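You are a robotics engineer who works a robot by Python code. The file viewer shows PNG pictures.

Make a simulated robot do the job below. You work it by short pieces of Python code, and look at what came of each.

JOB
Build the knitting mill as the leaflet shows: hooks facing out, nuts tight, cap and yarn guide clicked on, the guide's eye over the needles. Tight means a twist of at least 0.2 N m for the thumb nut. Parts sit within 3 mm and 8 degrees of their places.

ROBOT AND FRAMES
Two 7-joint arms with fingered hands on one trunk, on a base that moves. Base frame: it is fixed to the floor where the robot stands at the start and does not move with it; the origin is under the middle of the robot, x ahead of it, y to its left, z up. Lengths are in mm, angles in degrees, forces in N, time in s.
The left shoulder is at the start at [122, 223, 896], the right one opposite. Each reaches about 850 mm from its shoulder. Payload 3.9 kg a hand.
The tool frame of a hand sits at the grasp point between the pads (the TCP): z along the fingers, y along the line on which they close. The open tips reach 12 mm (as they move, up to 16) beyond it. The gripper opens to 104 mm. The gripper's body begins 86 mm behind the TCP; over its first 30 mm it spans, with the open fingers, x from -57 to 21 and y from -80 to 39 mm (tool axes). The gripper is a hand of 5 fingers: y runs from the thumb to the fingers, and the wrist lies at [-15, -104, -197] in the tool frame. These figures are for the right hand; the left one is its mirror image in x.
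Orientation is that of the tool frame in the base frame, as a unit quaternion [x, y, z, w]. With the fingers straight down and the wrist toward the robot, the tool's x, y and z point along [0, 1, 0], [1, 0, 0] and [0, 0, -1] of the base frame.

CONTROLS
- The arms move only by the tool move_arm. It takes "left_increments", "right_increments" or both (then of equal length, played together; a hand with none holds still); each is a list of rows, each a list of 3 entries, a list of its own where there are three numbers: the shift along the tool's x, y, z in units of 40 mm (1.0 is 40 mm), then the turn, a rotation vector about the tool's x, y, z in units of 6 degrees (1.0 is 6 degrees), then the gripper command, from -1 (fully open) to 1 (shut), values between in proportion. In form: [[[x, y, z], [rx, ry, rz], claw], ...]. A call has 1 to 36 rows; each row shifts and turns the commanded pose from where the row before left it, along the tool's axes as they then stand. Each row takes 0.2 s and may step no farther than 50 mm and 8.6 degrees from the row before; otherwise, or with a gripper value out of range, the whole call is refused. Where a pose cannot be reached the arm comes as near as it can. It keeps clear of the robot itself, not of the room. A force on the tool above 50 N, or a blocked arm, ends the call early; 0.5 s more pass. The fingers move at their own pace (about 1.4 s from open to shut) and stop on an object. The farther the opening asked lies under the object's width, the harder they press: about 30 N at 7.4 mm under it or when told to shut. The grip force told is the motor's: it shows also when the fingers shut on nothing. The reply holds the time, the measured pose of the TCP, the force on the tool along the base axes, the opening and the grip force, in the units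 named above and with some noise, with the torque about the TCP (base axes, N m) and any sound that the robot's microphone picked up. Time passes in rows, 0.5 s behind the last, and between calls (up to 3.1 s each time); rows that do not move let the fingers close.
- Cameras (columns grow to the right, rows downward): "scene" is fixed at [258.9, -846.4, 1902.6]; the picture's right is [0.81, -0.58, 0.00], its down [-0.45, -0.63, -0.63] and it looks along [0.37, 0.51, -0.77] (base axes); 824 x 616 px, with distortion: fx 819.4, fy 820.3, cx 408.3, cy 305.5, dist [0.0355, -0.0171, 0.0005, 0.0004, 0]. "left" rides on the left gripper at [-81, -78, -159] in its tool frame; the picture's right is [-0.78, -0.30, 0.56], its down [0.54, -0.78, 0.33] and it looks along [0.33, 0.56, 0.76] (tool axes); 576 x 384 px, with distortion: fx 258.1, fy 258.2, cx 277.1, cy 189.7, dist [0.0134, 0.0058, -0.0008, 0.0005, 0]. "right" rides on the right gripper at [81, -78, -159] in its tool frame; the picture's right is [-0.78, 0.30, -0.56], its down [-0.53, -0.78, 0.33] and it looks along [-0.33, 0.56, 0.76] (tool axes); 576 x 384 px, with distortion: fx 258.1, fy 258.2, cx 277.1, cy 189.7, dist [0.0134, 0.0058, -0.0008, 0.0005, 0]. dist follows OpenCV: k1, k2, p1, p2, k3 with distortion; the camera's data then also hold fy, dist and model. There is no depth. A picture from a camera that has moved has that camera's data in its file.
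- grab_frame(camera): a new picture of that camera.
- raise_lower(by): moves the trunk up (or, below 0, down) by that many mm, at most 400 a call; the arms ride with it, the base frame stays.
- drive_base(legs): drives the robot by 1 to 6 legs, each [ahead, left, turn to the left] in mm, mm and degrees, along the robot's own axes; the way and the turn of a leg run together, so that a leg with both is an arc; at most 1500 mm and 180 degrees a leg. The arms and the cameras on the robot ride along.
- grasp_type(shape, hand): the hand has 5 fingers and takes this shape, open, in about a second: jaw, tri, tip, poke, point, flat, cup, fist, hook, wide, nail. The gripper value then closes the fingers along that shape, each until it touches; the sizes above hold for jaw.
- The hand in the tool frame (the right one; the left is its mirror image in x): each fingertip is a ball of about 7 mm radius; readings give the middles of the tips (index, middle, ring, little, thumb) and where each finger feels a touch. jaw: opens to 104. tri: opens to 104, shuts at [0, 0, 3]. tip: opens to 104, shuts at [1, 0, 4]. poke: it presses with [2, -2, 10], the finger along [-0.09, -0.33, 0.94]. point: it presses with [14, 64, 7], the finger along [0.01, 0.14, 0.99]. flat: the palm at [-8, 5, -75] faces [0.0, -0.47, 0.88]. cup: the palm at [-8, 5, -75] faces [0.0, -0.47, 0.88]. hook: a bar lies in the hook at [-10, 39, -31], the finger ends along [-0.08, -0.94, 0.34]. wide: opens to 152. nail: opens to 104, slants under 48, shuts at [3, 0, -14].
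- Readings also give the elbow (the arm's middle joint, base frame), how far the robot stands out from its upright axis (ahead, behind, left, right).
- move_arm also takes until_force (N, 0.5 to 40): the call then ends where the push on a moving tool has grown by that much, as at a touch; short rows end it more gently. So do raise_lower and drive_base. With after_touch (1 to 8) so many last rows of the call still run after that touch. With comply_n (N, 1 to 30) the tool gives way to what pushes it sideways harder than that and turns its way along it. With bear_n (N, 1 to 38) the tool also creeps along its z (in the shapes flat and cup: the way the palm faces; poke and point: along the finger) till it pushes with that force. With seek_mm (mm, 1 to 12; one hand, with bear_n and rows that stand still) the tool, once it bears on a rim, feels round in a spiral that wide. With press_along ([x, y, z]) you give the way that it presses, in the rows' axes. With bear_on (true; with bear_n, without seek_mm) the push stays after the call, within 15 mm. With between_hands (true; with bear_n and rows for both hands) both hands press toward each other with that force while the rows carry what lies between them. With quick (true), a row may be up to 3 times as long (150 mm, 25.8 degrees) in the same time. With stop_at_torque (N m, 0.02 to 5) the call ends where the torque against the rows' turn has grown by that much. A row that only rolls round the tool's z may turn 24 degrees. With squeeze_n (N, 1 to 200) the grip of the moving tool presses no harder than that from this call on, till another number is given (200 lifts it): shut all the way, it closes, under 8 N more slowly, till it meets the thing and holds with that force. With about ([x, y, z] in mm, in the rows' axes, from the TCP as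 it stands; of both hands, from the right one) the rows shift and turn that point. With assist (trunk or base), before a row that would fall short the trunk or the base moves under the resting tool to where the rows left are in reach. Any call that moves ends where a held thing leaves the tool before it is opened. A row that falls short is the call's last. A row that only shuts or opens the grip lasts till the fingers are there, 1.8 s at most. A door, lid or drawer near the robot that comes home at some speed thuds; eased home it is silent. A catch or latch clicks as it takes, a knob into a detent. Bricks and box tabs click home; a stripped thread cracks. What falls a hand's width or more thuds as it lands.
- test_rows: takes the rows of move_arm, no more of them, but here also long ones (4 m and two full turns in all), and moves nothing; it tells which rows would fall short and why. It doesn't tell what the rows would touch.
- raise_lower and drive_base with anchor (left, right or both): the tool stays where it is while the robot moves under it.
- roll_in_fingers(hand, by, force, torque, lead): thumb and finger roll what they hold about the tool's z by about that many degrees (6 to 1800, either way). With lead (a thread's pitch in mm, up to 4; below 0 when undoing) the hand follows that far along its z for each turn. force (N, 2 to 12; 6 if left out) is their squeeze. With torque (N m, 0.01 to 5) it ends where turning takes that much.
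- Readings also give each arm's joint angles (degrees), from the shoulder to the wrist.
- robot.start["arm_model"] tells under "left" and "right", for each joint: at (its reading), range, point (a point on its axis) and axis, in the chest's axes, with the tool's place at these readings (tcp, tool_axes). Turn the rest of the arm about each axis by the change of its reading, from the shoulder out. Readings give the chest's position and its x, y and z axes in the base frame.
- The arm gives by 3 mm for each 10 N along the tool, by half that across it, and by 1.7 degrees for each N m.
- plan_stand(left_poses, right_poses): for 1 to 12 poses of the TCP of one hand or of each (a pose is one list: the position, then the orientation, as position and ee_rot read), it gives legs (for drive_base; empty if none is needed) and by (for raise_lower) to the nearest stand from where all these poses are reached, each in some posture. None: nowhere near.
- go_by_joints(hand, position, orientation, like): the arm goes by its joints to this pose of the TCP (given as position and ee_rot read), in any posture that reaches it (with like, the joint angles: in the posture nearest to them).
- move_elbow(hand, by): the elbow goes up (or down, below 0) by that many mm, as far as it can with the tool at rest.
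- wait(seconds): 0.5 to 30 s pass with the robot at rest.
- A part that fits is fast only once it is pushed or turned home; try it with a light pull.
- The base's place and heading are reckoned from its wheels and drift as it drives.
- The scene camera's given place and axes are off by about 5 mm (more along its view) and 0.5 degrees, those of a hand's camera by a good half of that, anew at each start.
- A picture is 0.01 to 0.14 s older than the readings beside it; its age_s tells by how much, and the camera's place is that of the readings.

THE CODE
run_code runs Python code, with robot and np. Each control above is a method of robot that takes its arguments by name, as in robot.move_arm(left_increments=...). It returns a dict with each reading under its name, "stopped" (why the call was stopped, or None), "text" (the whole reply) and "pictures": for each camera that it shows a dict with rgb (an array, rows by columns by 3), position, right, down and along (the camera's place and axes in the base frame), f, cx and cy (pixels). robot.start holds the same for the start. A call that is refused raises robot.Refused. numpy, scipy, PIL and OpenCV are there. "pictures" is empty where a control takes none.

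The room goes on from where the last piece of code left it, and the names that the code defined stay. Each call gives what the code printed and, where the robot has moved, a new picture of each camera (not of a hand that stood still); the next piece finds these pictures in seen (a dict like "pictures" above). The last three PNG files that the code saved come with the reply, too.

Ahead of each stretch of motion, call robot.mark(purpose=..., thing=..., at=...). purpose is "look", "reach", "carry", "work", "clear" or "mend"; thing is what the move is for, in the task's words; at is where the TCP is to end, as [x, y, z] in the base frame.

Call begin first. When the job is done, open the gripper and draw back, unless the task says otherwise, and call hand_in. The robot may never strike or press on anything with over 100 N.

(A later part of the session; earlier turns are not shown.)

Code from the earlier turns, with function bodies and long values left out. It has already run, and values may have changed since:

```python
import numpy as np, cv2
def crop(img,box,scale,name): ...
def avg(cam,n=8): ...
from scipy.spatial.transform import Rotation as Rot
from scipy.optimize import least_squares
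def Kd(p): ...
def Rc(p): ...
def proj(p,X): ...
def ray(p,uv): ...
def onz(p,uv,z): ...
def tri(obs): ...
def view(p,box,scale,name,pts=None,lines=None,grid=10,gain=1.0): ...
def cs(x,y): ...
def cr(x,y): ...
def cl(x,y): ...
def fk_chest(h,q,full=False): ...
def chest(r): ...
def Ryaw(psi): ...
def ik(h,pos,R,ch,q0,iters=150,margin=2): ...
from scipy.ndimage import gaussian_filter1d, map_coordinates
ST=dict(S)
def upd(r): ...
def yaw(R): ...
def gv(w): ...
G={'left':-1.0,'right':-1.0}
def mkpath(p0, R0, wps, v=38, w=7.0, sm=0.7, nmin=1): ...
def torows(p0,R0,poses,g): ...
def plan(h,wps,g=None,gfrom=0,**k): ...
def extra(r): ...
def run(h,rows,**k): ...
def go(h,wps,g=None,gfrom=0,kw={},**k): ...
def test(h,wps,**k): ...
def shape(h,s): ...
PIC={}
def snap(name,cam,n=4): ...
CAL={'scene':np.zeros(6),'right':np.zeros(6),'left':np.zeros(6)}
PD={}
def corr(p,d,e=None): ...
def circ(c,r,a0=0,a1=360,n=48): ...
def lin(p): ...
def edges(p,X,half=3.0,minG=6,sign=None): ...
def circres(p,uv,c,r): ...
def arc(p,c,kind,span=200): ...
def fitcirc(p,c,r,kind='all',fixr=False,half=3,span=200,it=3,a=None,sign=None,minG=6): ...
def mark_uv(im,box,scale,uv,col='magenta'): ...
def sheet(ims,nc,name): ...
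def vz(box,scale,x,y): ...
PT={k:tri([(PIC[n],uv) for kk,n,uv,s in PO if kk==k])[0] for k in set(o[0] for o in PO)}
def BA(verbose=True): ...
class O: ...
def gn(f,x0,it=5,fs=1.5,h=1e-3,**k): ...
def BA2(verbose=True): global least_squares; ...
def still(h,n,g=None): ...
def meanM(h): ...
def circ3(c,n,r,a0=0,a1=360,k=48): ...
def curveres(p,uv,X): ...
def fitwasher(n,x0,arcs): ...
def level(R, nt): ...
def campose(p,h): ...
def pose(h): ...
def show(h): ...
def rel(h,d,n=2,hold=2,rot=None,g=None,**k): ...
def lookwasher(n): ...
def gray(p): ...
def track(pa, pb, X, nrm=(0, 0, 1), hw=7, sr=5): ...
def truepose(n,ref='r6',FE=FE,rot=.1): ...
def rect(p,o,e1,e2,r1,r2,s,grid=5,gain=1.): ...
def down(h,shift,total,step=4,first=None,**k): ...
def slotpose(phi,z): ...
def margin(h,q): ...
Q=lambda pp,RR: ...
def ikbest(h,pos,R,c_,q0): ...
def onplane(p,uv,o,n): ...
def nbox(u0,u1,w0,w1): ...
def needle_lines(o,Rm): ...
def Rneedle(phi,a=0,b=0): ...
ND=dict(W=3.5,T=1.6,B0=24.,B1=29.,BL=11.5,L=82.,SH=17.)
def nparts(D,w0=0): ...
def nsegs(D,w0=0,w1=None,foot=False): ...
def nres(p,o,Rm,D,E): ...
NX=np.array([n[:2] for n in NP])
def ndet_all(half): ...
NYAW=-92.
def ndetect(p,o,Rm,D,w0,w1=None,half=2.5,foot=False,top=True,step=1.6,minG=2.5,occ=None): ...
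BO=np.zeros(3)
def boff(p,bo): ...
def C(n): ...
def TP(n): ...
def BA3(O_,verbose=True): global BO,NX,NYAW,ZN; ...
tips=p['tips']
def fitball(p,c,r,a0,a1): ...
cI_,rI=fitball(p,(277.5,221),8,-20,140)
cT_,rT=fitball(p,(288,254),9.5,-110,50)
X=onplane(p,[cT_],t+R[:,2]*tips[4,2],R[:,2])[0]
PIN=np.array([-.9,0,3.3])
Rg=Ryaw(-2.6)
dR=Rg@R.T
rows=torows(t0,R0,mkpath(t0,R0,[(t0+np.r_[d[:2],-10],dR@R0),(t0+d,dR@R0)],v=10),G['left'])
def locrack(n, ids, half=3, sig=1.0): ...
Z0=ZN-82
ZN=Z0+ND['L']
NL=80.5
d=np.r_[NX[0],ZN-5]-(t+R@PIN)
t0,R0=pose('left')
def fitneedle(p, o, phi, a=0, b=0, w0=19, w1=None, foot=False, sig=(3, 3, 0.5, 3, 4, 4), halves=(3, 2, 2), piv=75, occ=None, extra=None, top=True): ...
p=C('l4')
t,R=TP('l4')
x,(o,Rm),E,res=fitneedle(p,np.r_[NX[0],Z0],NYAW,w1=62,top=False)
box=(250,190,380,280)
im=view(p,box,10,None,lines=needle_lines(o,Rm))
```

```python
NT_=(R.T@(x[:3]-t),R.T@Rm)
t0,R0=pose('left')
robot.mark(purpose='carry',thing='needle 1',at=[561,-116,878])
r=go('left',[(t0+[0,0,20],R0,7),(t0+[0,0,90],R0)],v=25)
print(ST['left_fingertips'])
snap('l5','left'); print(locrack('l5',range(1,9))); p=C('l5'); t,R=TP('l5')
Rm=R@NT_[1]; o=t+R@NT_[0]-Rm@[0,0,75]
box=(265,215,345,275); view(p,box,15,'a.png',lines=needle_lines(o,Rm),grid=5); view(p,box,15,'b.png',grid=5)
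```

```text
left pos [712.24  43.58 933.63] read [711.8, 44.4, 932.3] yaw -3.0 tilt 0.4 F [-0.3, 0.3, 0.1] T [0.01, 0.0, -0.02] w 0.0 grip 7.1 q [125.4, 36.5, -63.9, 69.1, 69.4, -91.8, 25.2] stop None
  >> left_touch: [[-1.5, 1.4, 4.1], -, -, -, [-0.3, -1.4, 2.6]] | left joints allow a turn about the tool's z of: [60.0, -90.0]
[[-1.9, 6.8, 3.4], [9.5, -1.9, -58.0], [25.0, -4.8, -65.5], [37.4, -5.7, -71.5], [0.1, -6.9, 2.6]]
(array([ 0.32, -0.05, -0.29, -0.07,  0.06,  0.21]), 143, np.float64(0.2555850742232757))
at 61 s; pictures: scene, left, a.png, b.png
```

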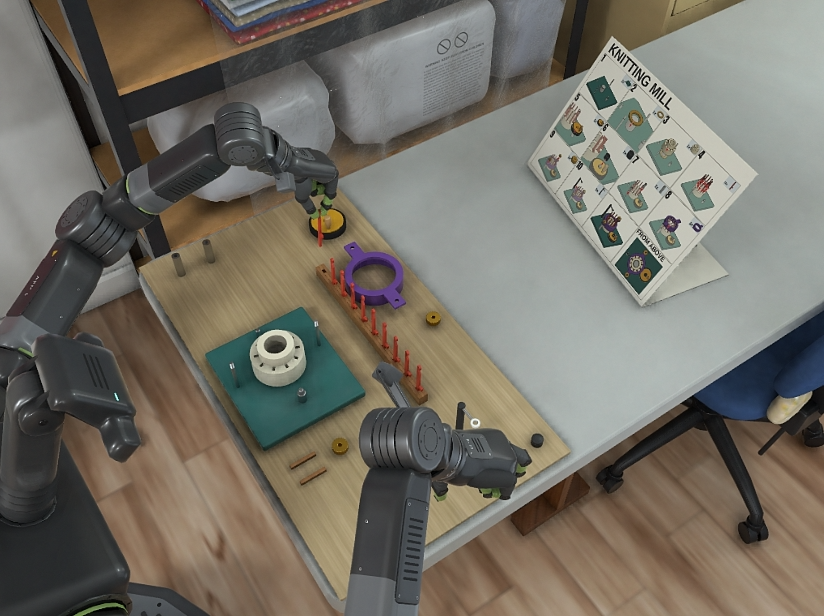

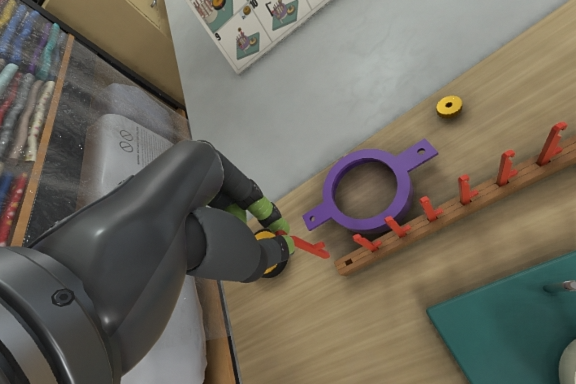

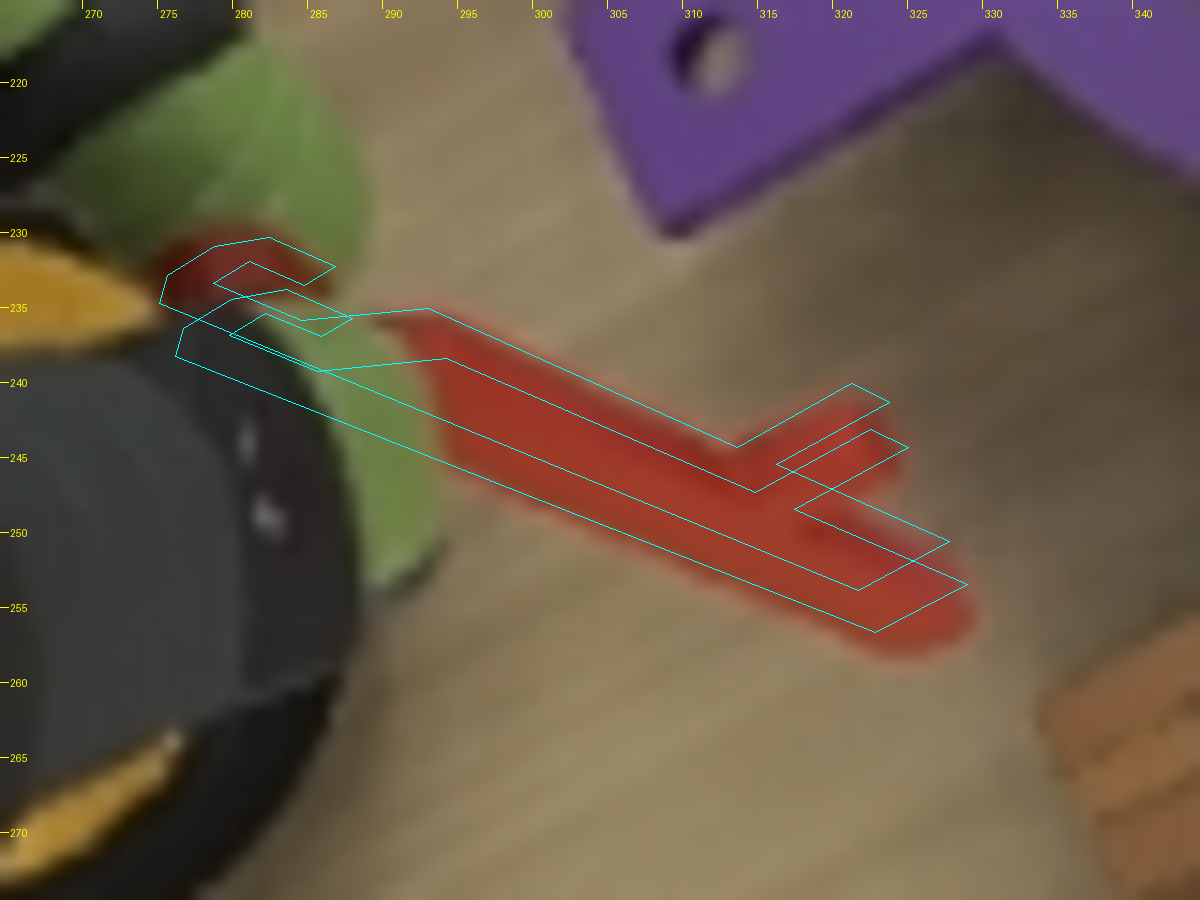

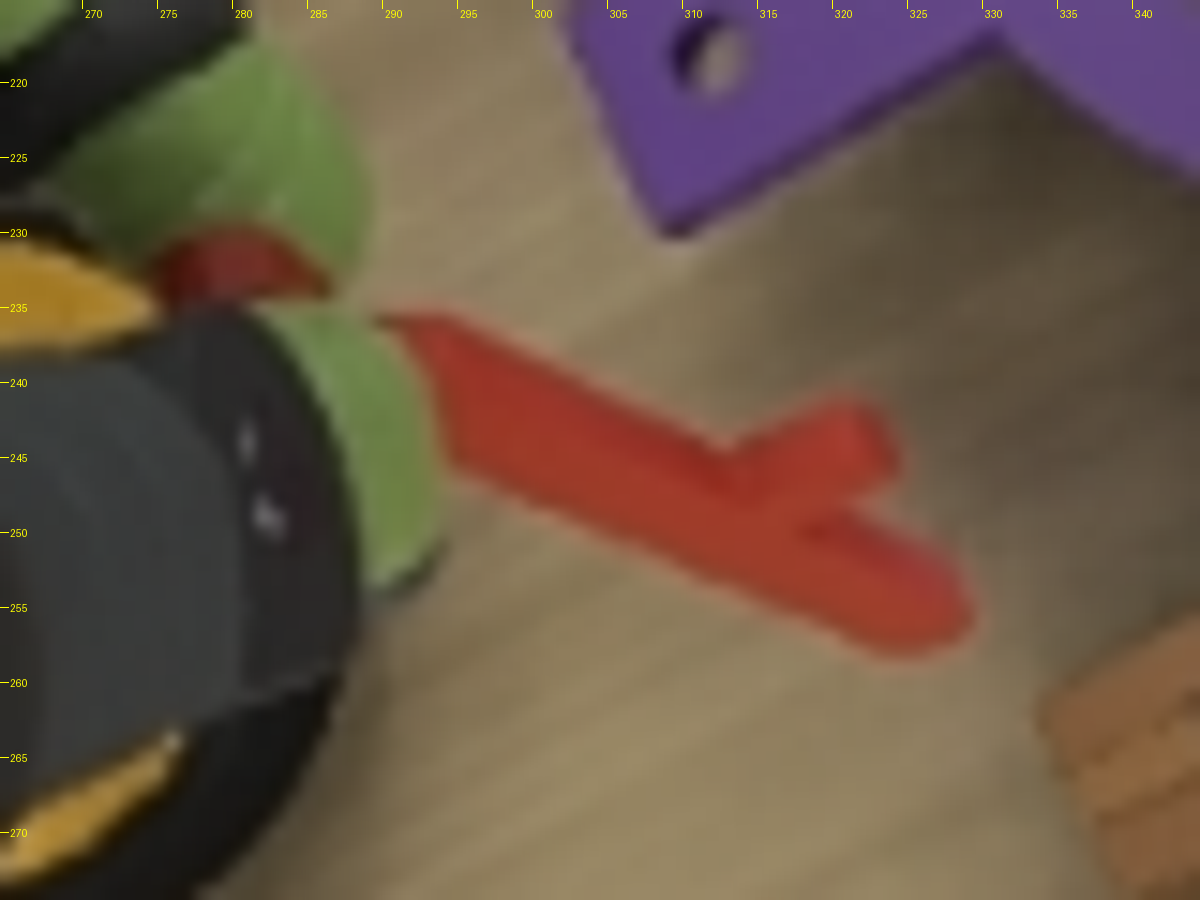

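```python
snap('sc8','scene',10); ps=C('sc8')
view(ps,(300,195,345,280),12,'a.png',lines=needle_lines(o,Rm)+needle_lines(np.r_[NX[1],Z0],Rneedle(NYAW)),grid=5)
view(ps,(300,195,345,280),12,'b.png',grid=5)
ims=[rect(p,o-Rm[:,1]*ND['T'],Rm[:,0],Rm[:,2],(-12,16),(-15,45),14),rect(p,o+Rm[:,0]*ND['W'],Rm[:,1],Rm[:,2],(-14,14),(-15,45),14),rect(ps,o,Rm[:,1],Rm[:,2],(-14,14),(-15,45),14)]
sheet(ims,3,'c.png')
```

```text
at 61 s; pictures: a.png, b.png, c.png
```

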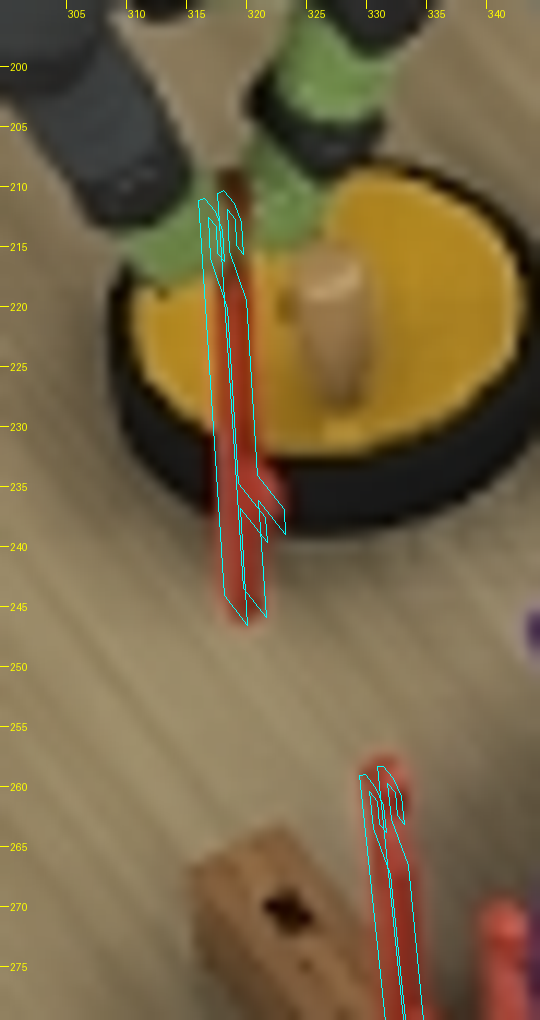

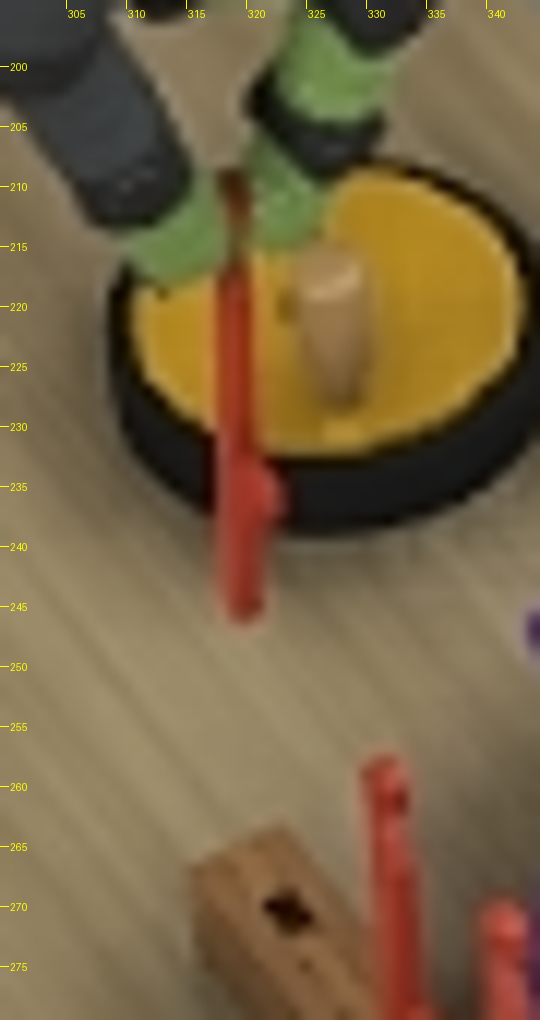

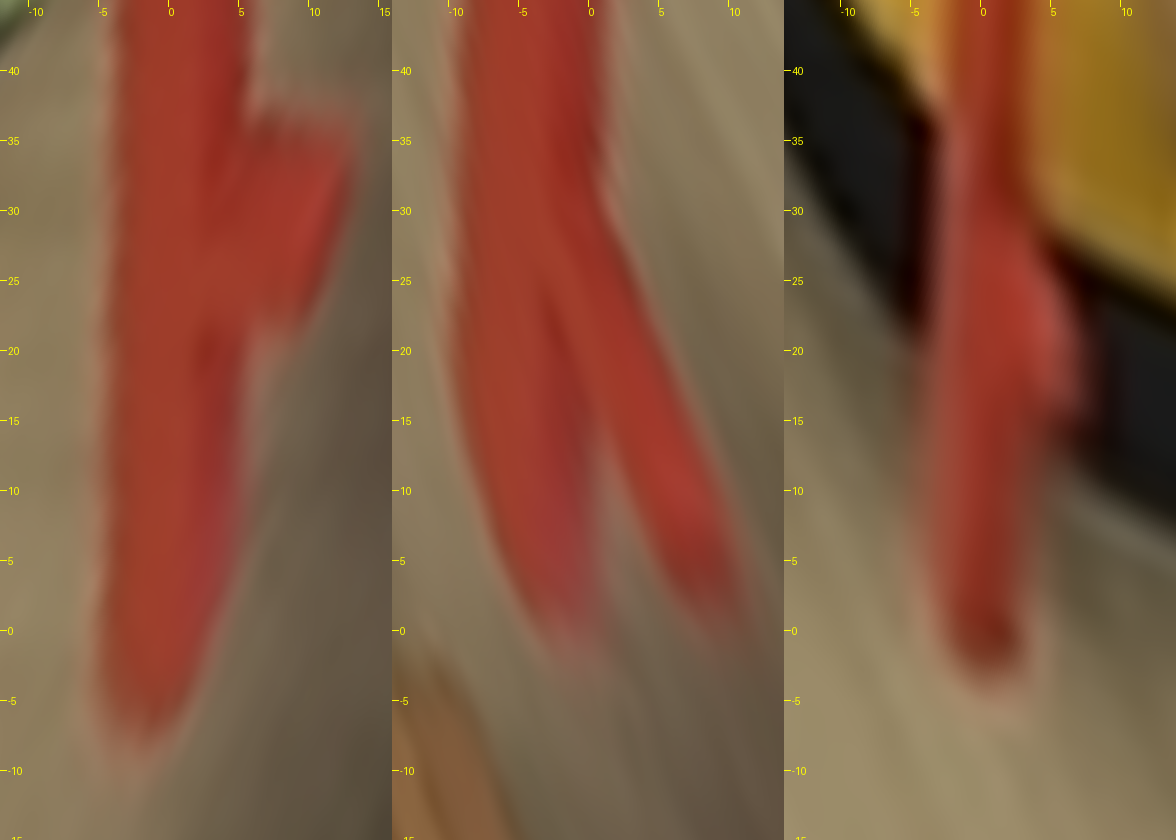

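```python
def sildetect(p,parts,chan,half=2.5,step=1.2,minG=2.5,ok=None,inside=None,marg=.6):
    U=[proj(p,b).astype(np.float32) for b in parts]; HI=[cv2.convexHull(u,returnPoints=False).ravel() for u in U]; hull=[u[h] for u,h in zip(U,HI)]
    ins=lambda u:any(cv2.pointPolygonTest(h,(float(u[0]),float(u[1])),False)>=0 for h in hull)
    img=p['rgb'].astype(float); Gc=img@np.array(chan) if chan is not None else None; H,W=img.shape[:2]; s=np.arange(-half-1,half+1.01,.25); out=[]; off=np.cumsum([0]+[len(b) for b in parts])
    for k,(u_,h) in enumerate(zip(U,HI)):
        for i0,i1 in zip(h,np.roll(h,-1)):
            a,b=u_[i0].astype(float),u_[i1].astype(float); Ln=np.linalg.norm(b-a)
            if Ln<.6: continue
            d=(b-a)/Ln; nn=np.array([d[1],-d[0]]); sgn=1 if (a-hull[k].mean(0))@nn>0 else -1; n_=nn*sgn
            m=min(marg,Ln/2)/Ln; kk=max(1,int((Ln-2*m*Ln)/step))
            for f in m+(1-2*m)*(np.arange(kk)+.5)/kk:
                u=a+(b-a)*f
                if not(half+3<u[0]<W-half-4 and half+3<u[1]<H-half-4): continue
                if ins(u+.3*n_) or ins(u+2.0*n_): continue
                if ok is not None and not ok(k,i0,i1,f,u): continue
                pts=u+s[:,None]*n_
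                if Gc is not None:
                    prof=sum(map_coordinates(Gc,[pts[:,1]+oo*d[1],pts[:,0]+oo*d[0]],order=1) for oo in(-.4,.4))/2
                    g=gaussian_filter1d(prof,1.8,order=1,mode='nearest')*4
                else:
                    prof=np.stack([sum(map_coordinates(img[:,:,c],[pts[:,1]+oo*d[1],pts[:,0]+oo*d[0]],order=1) for oo in(-.4,.4))/2 for c in range(3)],1)
                    g=np.linalg.norm(gaussian_filter1d(prof,1.8,axis=0,order=1,mode='nearest'),axis=1)*4
                i=4+np.argmax(g[4:-4])
                if g[i]<minG or i in(4,len(s)-5): continue
                dd=(g[i-1]-g[i+1])/(2*(g[i-1]-2*g[i]+g[i+1])-1e-9); e=u+(s[i]+.25*dd)*n_
                if inside is not None:
                    q=e-1.6*n_
                    if not inside(img[int(round(q[1])),int(round(q[0]))]): continue
                out.append((off[k]+i0,off[k]+i1,e[0],e[1],sgn))
    return np.array(out).reshape(-1,5)
def silres(p,parts,E):
    U=proj(p,np.concatenate(parts)); a=U[E[:,0].astype(int)]; d=U[E[:,1].astype(int)]-a; d/=np.linalg.norm(d,axis=1,keepdims=True); w=E[:,2:4]-a
    return (w[:,0]*d[:,1]-w[:,1]*d[:,0])*E[:,4]
def sillines(p,parts):
    out=[]
    for b in parts:
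        h=cv2.convexHull(proj(p,b).astype(np.float32),returnPoints=False).ravel(); out.append(b[np.r_[h,h[0]]])
    return out
# needle frame: origin at the middle of its top, w up (so the foot is at -L)
NM=dict(W=3.3,T=1.75,L=83.,B0=55.5,B1=51.5,BL=11.3,SH=17.,cf=1.2,ch=2.,ct=1.6)
def NPARTS(D):
    ex=lambda pr:np.array([[u,v,w] for u,w in pr for v in(-D['T'],D['T'])]); W=D['W'];L=D['L']
    sh=ex([(-W,-L+D['ch']),(-W+D['cf'],-L),(W-D['cf'],-L),(W,-L+D['ch']),(W,-D['SH']),(-.8,-D['SH']+6),(-W,-D['SH']+6)])
    return [sh,ex([(0,-D['B0']),(D['BL'],-D['B0']),(D['BL'],-D['B1']),(0,-D['B1'])]),ex([(-W,-12),(-.8,-12),(-.8,-3),(-W,-3)]),ex([(-W,-7.5),(W,-7.5),(W,-D['ct']),(W-D['ct'],0),(-W+D['ct'],0),(-W,-D['ct'])])]
def nplace(x,D=None):
    Rm=Rneedle(*x[3:6]); return [x[:3]+b@Rm.T for b in NPARTS(D or NM)]
RED=[-.45,1,.1]; isred=lambda c:c[0]>1.7*c[1]
def nok(wlo,whi,top=True):
    V=NPARTS(NM)
    def ok(k,i0,i1,f,u):
        w=V[k][i0,2]*(1-f)+V[k][i1,2]*f
        return (wlo<=w<=whi) or (top and w>-1.7 and k==3)
    return ok
# shape from the racked needles in the sharp left pictures plus the held needle
views=[('l2',[0,1,2,3,4,5]),('l3',[0,1,2,3,4,5]),('l4',[1,2,3,4,5]),('l5',[1,2,3,4,5,6]),('l1',[4,5,6,7,8,9]),('r6',[1,2,3]),('r1',[8,9])]
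keys=['W','T','L','B0','B1','BL','SH','cf','ch','ct']; xs=np.r_[[NM[k] for k in keys],ZN]
t,R=TP('l5'); Rm0=R@NT_[1]; top0=t+R@NT_[0]+Rm0@[0,0,5.5]; xh=np.r_[top0,-93.4,-3,0]; zt0=top0[2]-ZN
for hf in(2.5,2,1.5):
    D={**NM,**dict(zip(keys,xs))}; NM.update(D); Os=[]
    for n,ids in views:
        for i in ids:
            E=sildetect(C(n),nplace(np.r_[NX[i],xs[-1],NYAW,0,0]),RED,hf,ok=nok(-61,0),inside=isred,step=1.6); Os.append((C(n),i,E))
    Eh=sildetect(C('l5'),nplace(xh),RED,hf+.5,ok=nok(-99,-17),inside=isred,step=1.); p5=C('l5')
    def f(x):
        D={**NM,**dict(zip(keys,x[:10]))}; z=x[10]; h=x[11:]
        return np.concatenate([(silres(q,nplace(np.r_[NX[i],z,NYAW,0,0],D),E)-.1)/.7 for q,i,E in Os if len(E)]+[(silres(p5,nplace(h,D),Eh)-.1)/.3,[(h[2]-z-zt0)/.3,(h[3]+93.4)/3,(x[7]-1.2)/1,(x[8]-2)/2,(x[9]-1.6)/.7]])
    oo=gn(f,np.r_[xs,xh],it=4,fs=1.); xs,xh=oo.x[:11],oo.x[11:]; print(dict(zip(keys,xs.round(2).tolist())),xs[-1],xh)
NM.update(zip(keys,xs))
box=(265,215,345,275); im=view(p5,box,15,None,lines=sillines(p5,nplace(xh)),grid=5); mark_uv(im,box,15,Eh[:,2:4],'yellow'); im.save('a.png')
view(ps,(300,195,345,280),12,'b.png',lines=sillines(ps,nplace(xh))+sillines(ps,nplace(np.r_[NX[1],xs[-1],NYAW,0,0])),grid=5)
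q=C('l3'); view(q,(440,60,560,185),9,'c.png',lines=sum([sillines(q,nplace(np.r_[NX[i],xs[-1],NYAW,0,0])) for i in(4,5)],[]))
```

```text
{'W': 3.08, 'T': 1.99, 'L': 86.43, 'B0': 55.43, 'B1': 52.27, 'BL': 11.46, 'SH': 18.14, 'cf': 1.09, 'ch': 2.08, 'ct': 1.66} 844.5513430344326 [714.36  40.57 935.14 -98.12  -2.73   0.81]
{'W': 3.05, 'T': 2.02, 'L': 85.31, 'B0': 55.19, 'B1': 52.07, 'BL': 11.45, 'SH': 18.29, 'cf': 1.31, 'ch': 1.91, 'ct': 1.53} 844.4131509566305 [714.54  40.83 935.02 -97.58  -3.03   0.38]
{'W': 3.03, 'T': 2.03, 'L': 84.53, 'B0': 54.99, 'B1': 51.73, 'BL': 11.43, 'SH': 18.29, 'cf': 1.37, 'ch': 1.83, 'ct': 1.38} 844.2491044652459 [714.6   40.91 934.85 -97.42  -3.21   0.19]
at 61 s; pictures: a.png, b.png, c.png
```

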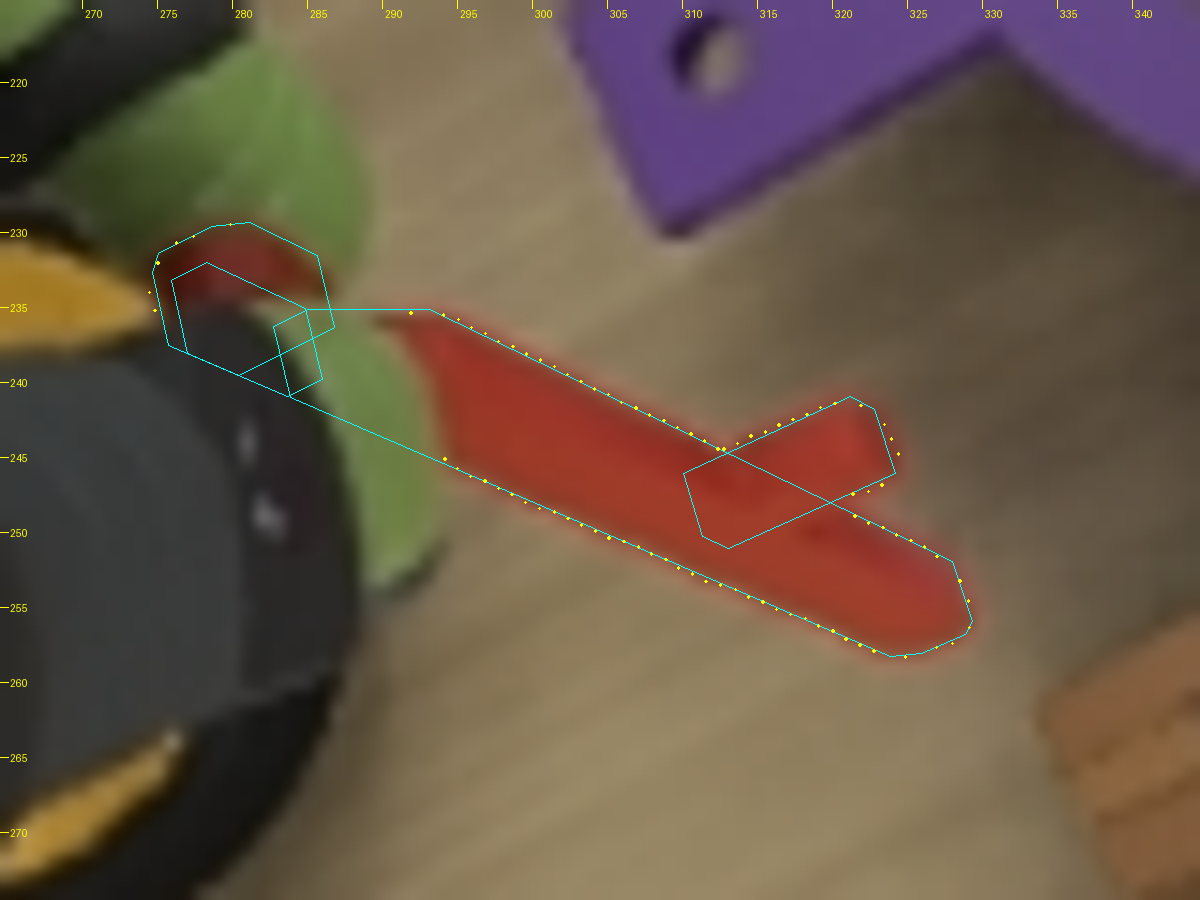

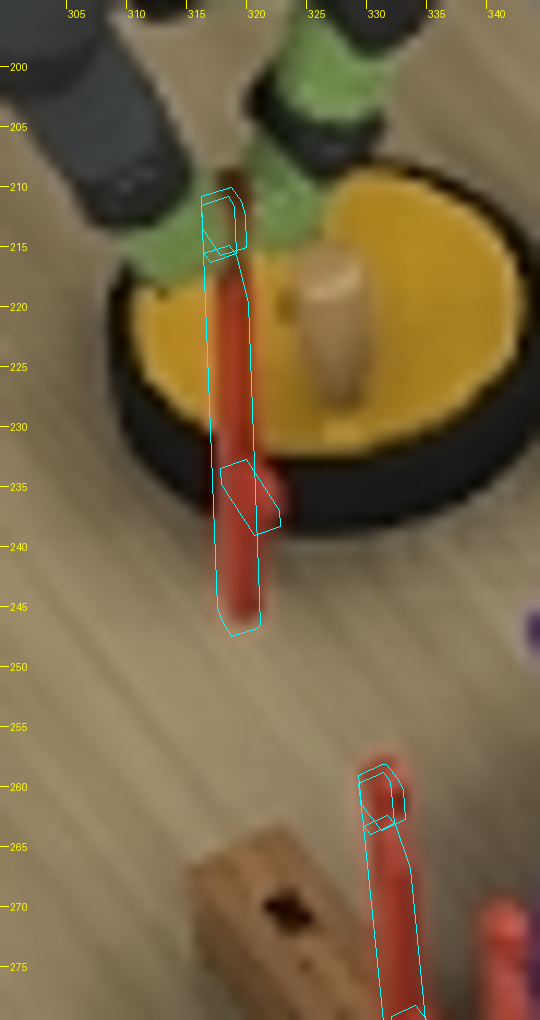

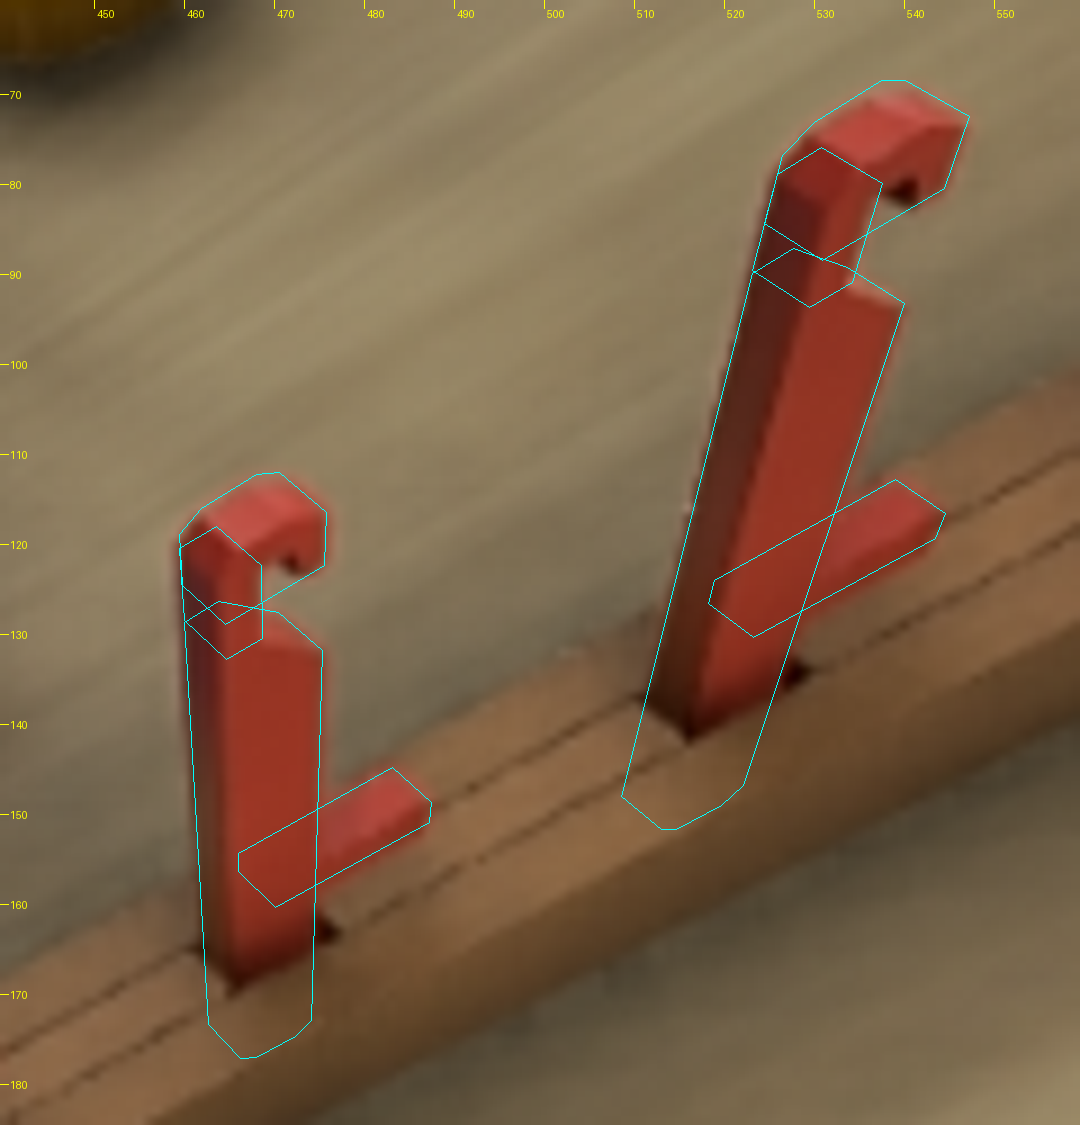

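```python
NM.update(W=3.2,T=1.8); ZN=float(xs[-1])
CY=dict(c=PT['c2'][:2].copy(),zt=float(PT['c2'][2]),h=20.5,RI=18.2,RN=29.8,RB=44.,yaw=15.5,RS=34.)
def slotc(phi,c=None): return np.r_[(CY['c'] if c is None else c)+CY['RS']*np.array([np.cos(np.radians(phi)),np.sin(np.radians(phi))]),CY['zt']-CY['h']]
def slotpoly(phi,c=None,a=4,b=2):
    er=np.array([np.cos(np.radians(phi)),np.sin(np.radians(phi)),0]); e2=np.array([-er[1],er[0],0]); o=slotc(phi,c)
    return np.array([o+i*a*er+j*b*e2 for i,j in((-1,-1),(1,-1),(1,1),(-1,1))])
def cyl_lines():
    c=CY['c']; L=[circ(np.r_[c,CY['zt']],CY['RI']),circ(np.r_[c,CY['zt']],CY['RN']),circ(np.r_[c,CY['zt']-CY['h']],CY['RB'])]
    for k in range(10):
        s=slotpoly(CY['yaw']+36*k); L.append(np.r_[s,s[:1]])
    return L
p=C('l1')
view(p,(345,260,445,360),11,'a.png',lines=cyl_lines())
rect(p,np.r_[CY['c'],CY['zt']-CY['h']],[1,0,0],[0,1,0],(-50,50),(-50,50),11,grid=10).save('b.png')
t,R=TP('l5'); HN=(R.T@(xh[:3]-t),R.T@Rneedle(*xh[3:]))   # needle top and axes in the tool frame
print(HN[0],Rot.from_matrix(HN[1]@(Ryaw(0).T@Rneedle(-90)).T).as_rotvec(degrees=True))
def toolfor(foot,phi,HN):
    Rt=Rneedle(phi)@HN[1].T; return np.array(foot)+[0,0,NM['L']]-Rt@HN[0],Rt
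phi=-56.5; er=np.array([np.cos(np.radians(phi)),np.sin(np.radians(phi)),0])
tg,Rt=toolfor(slotc(phi)+[0,0,26]+2*er,phi,HN); print(tg,yaw(Rt))
test('left',[(tg+[10,10,8],Rt),(tg,Rt),(tg-[0,0,55],Rt)])
```

```text
[-0.98  2.1  -1.08] [2.97 0.3  4.54]
[ 560.77 -119.43  927.5 ] 38.05462061522111
every row is in reach
left fingertips at the last pose, as now bent (base frame): [[568.0, -115.0, 867.0], [552.0, -114.0, 928.0], [539.0, -104.0, 936.0], [531.0, -95.0, 940.0], [556.0, -123.0, 867.0]]
at 61 s; pictures: scene, a.png, b.png
```

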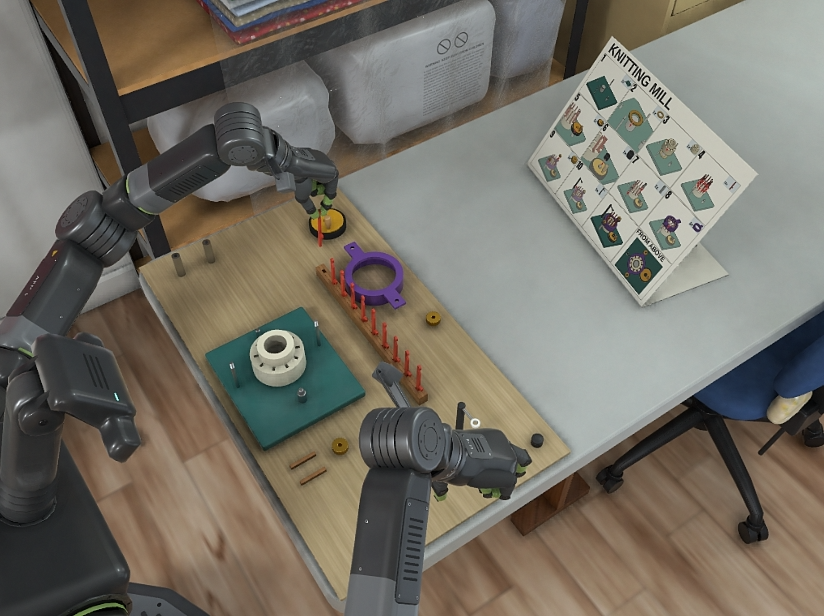

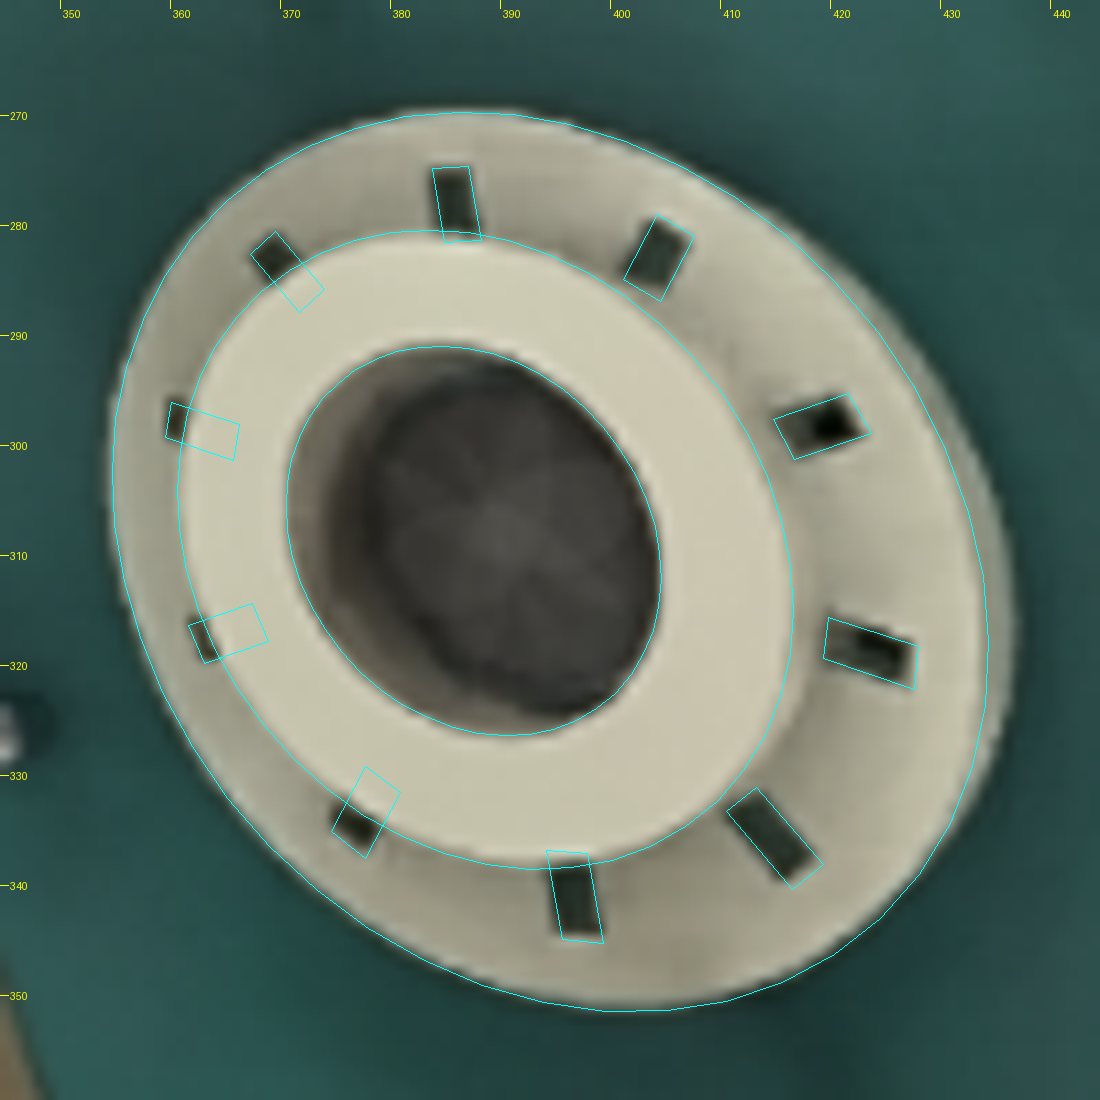

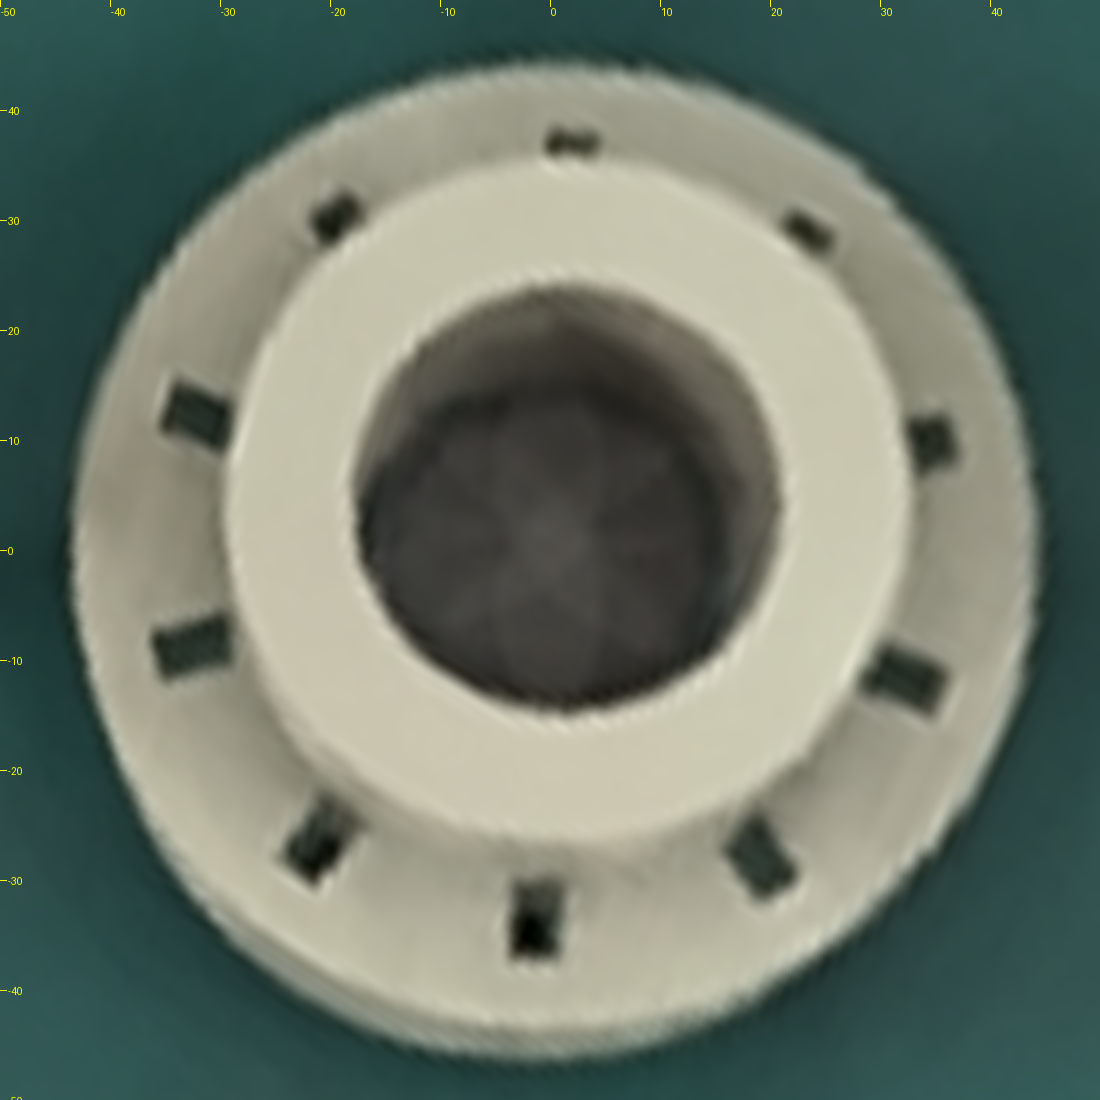

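```python
CY['RS']=33.8
t0,R0=pose('left'); tt,Rr=TP('l5')
r=go('left',[(tg+[6,4,12]+(t0-tt),Rt),(tg+(t0-tt),Rt,12)],v=34)
print(ST['left_fingertips'])
snap('l6','left'); p=C('l6'); t,R=TP('l6')
xh=np.r_[t+R@HN[0],0,0,0]
def nx(t,R,HN):
    Rm=R@HN[1]; phi=np.degrees(np.arctan2(Rm[1,0],Rm[0,0])); rv=Rot.from_matrix(Rneedle(phi).T@Rm).as_rotvec(degrees=True)
    return np.r_[t+R@HN[0],phi,rv[:2]]
xh=nx(t,R,HN); print(xh)
view(p,(255,205,385,335),9,'a.png',lines=cyl_lines()+sillines(p,nplace(xh)))
```

```text
left pos [ 563.11 -115.91  926.67] read [562.0, -117.1, 925.2] yaw 38.1 tilt 3.1 F [-0.7, -0.4, -0.8] T [0.01, -0.01, 0.01] w 0.0 grip 6.8 q [149.6, 22.5, -93.7, 98.6, 86.1, -109.2, 106.3] stop None
  >> left_touch: [[-1.0, 2.4, 4.8], -, -, -, [-0.9, -2.1, 3.0]] | left joints allow a turn about the tool's z of: [180.0, -80.0]
[[-1.9, 6.8, 3.4], [9.5, -1.9, -58.0], [24.9, -4.0, -65.0], [37.4, -5.7, -71.5], [-1.4, -6.7, 2.4]]
[ 565.71 -116.65  927.87  -56.45    0.1     0.04]
at 64 s; pictures: scene, left, a.png
```

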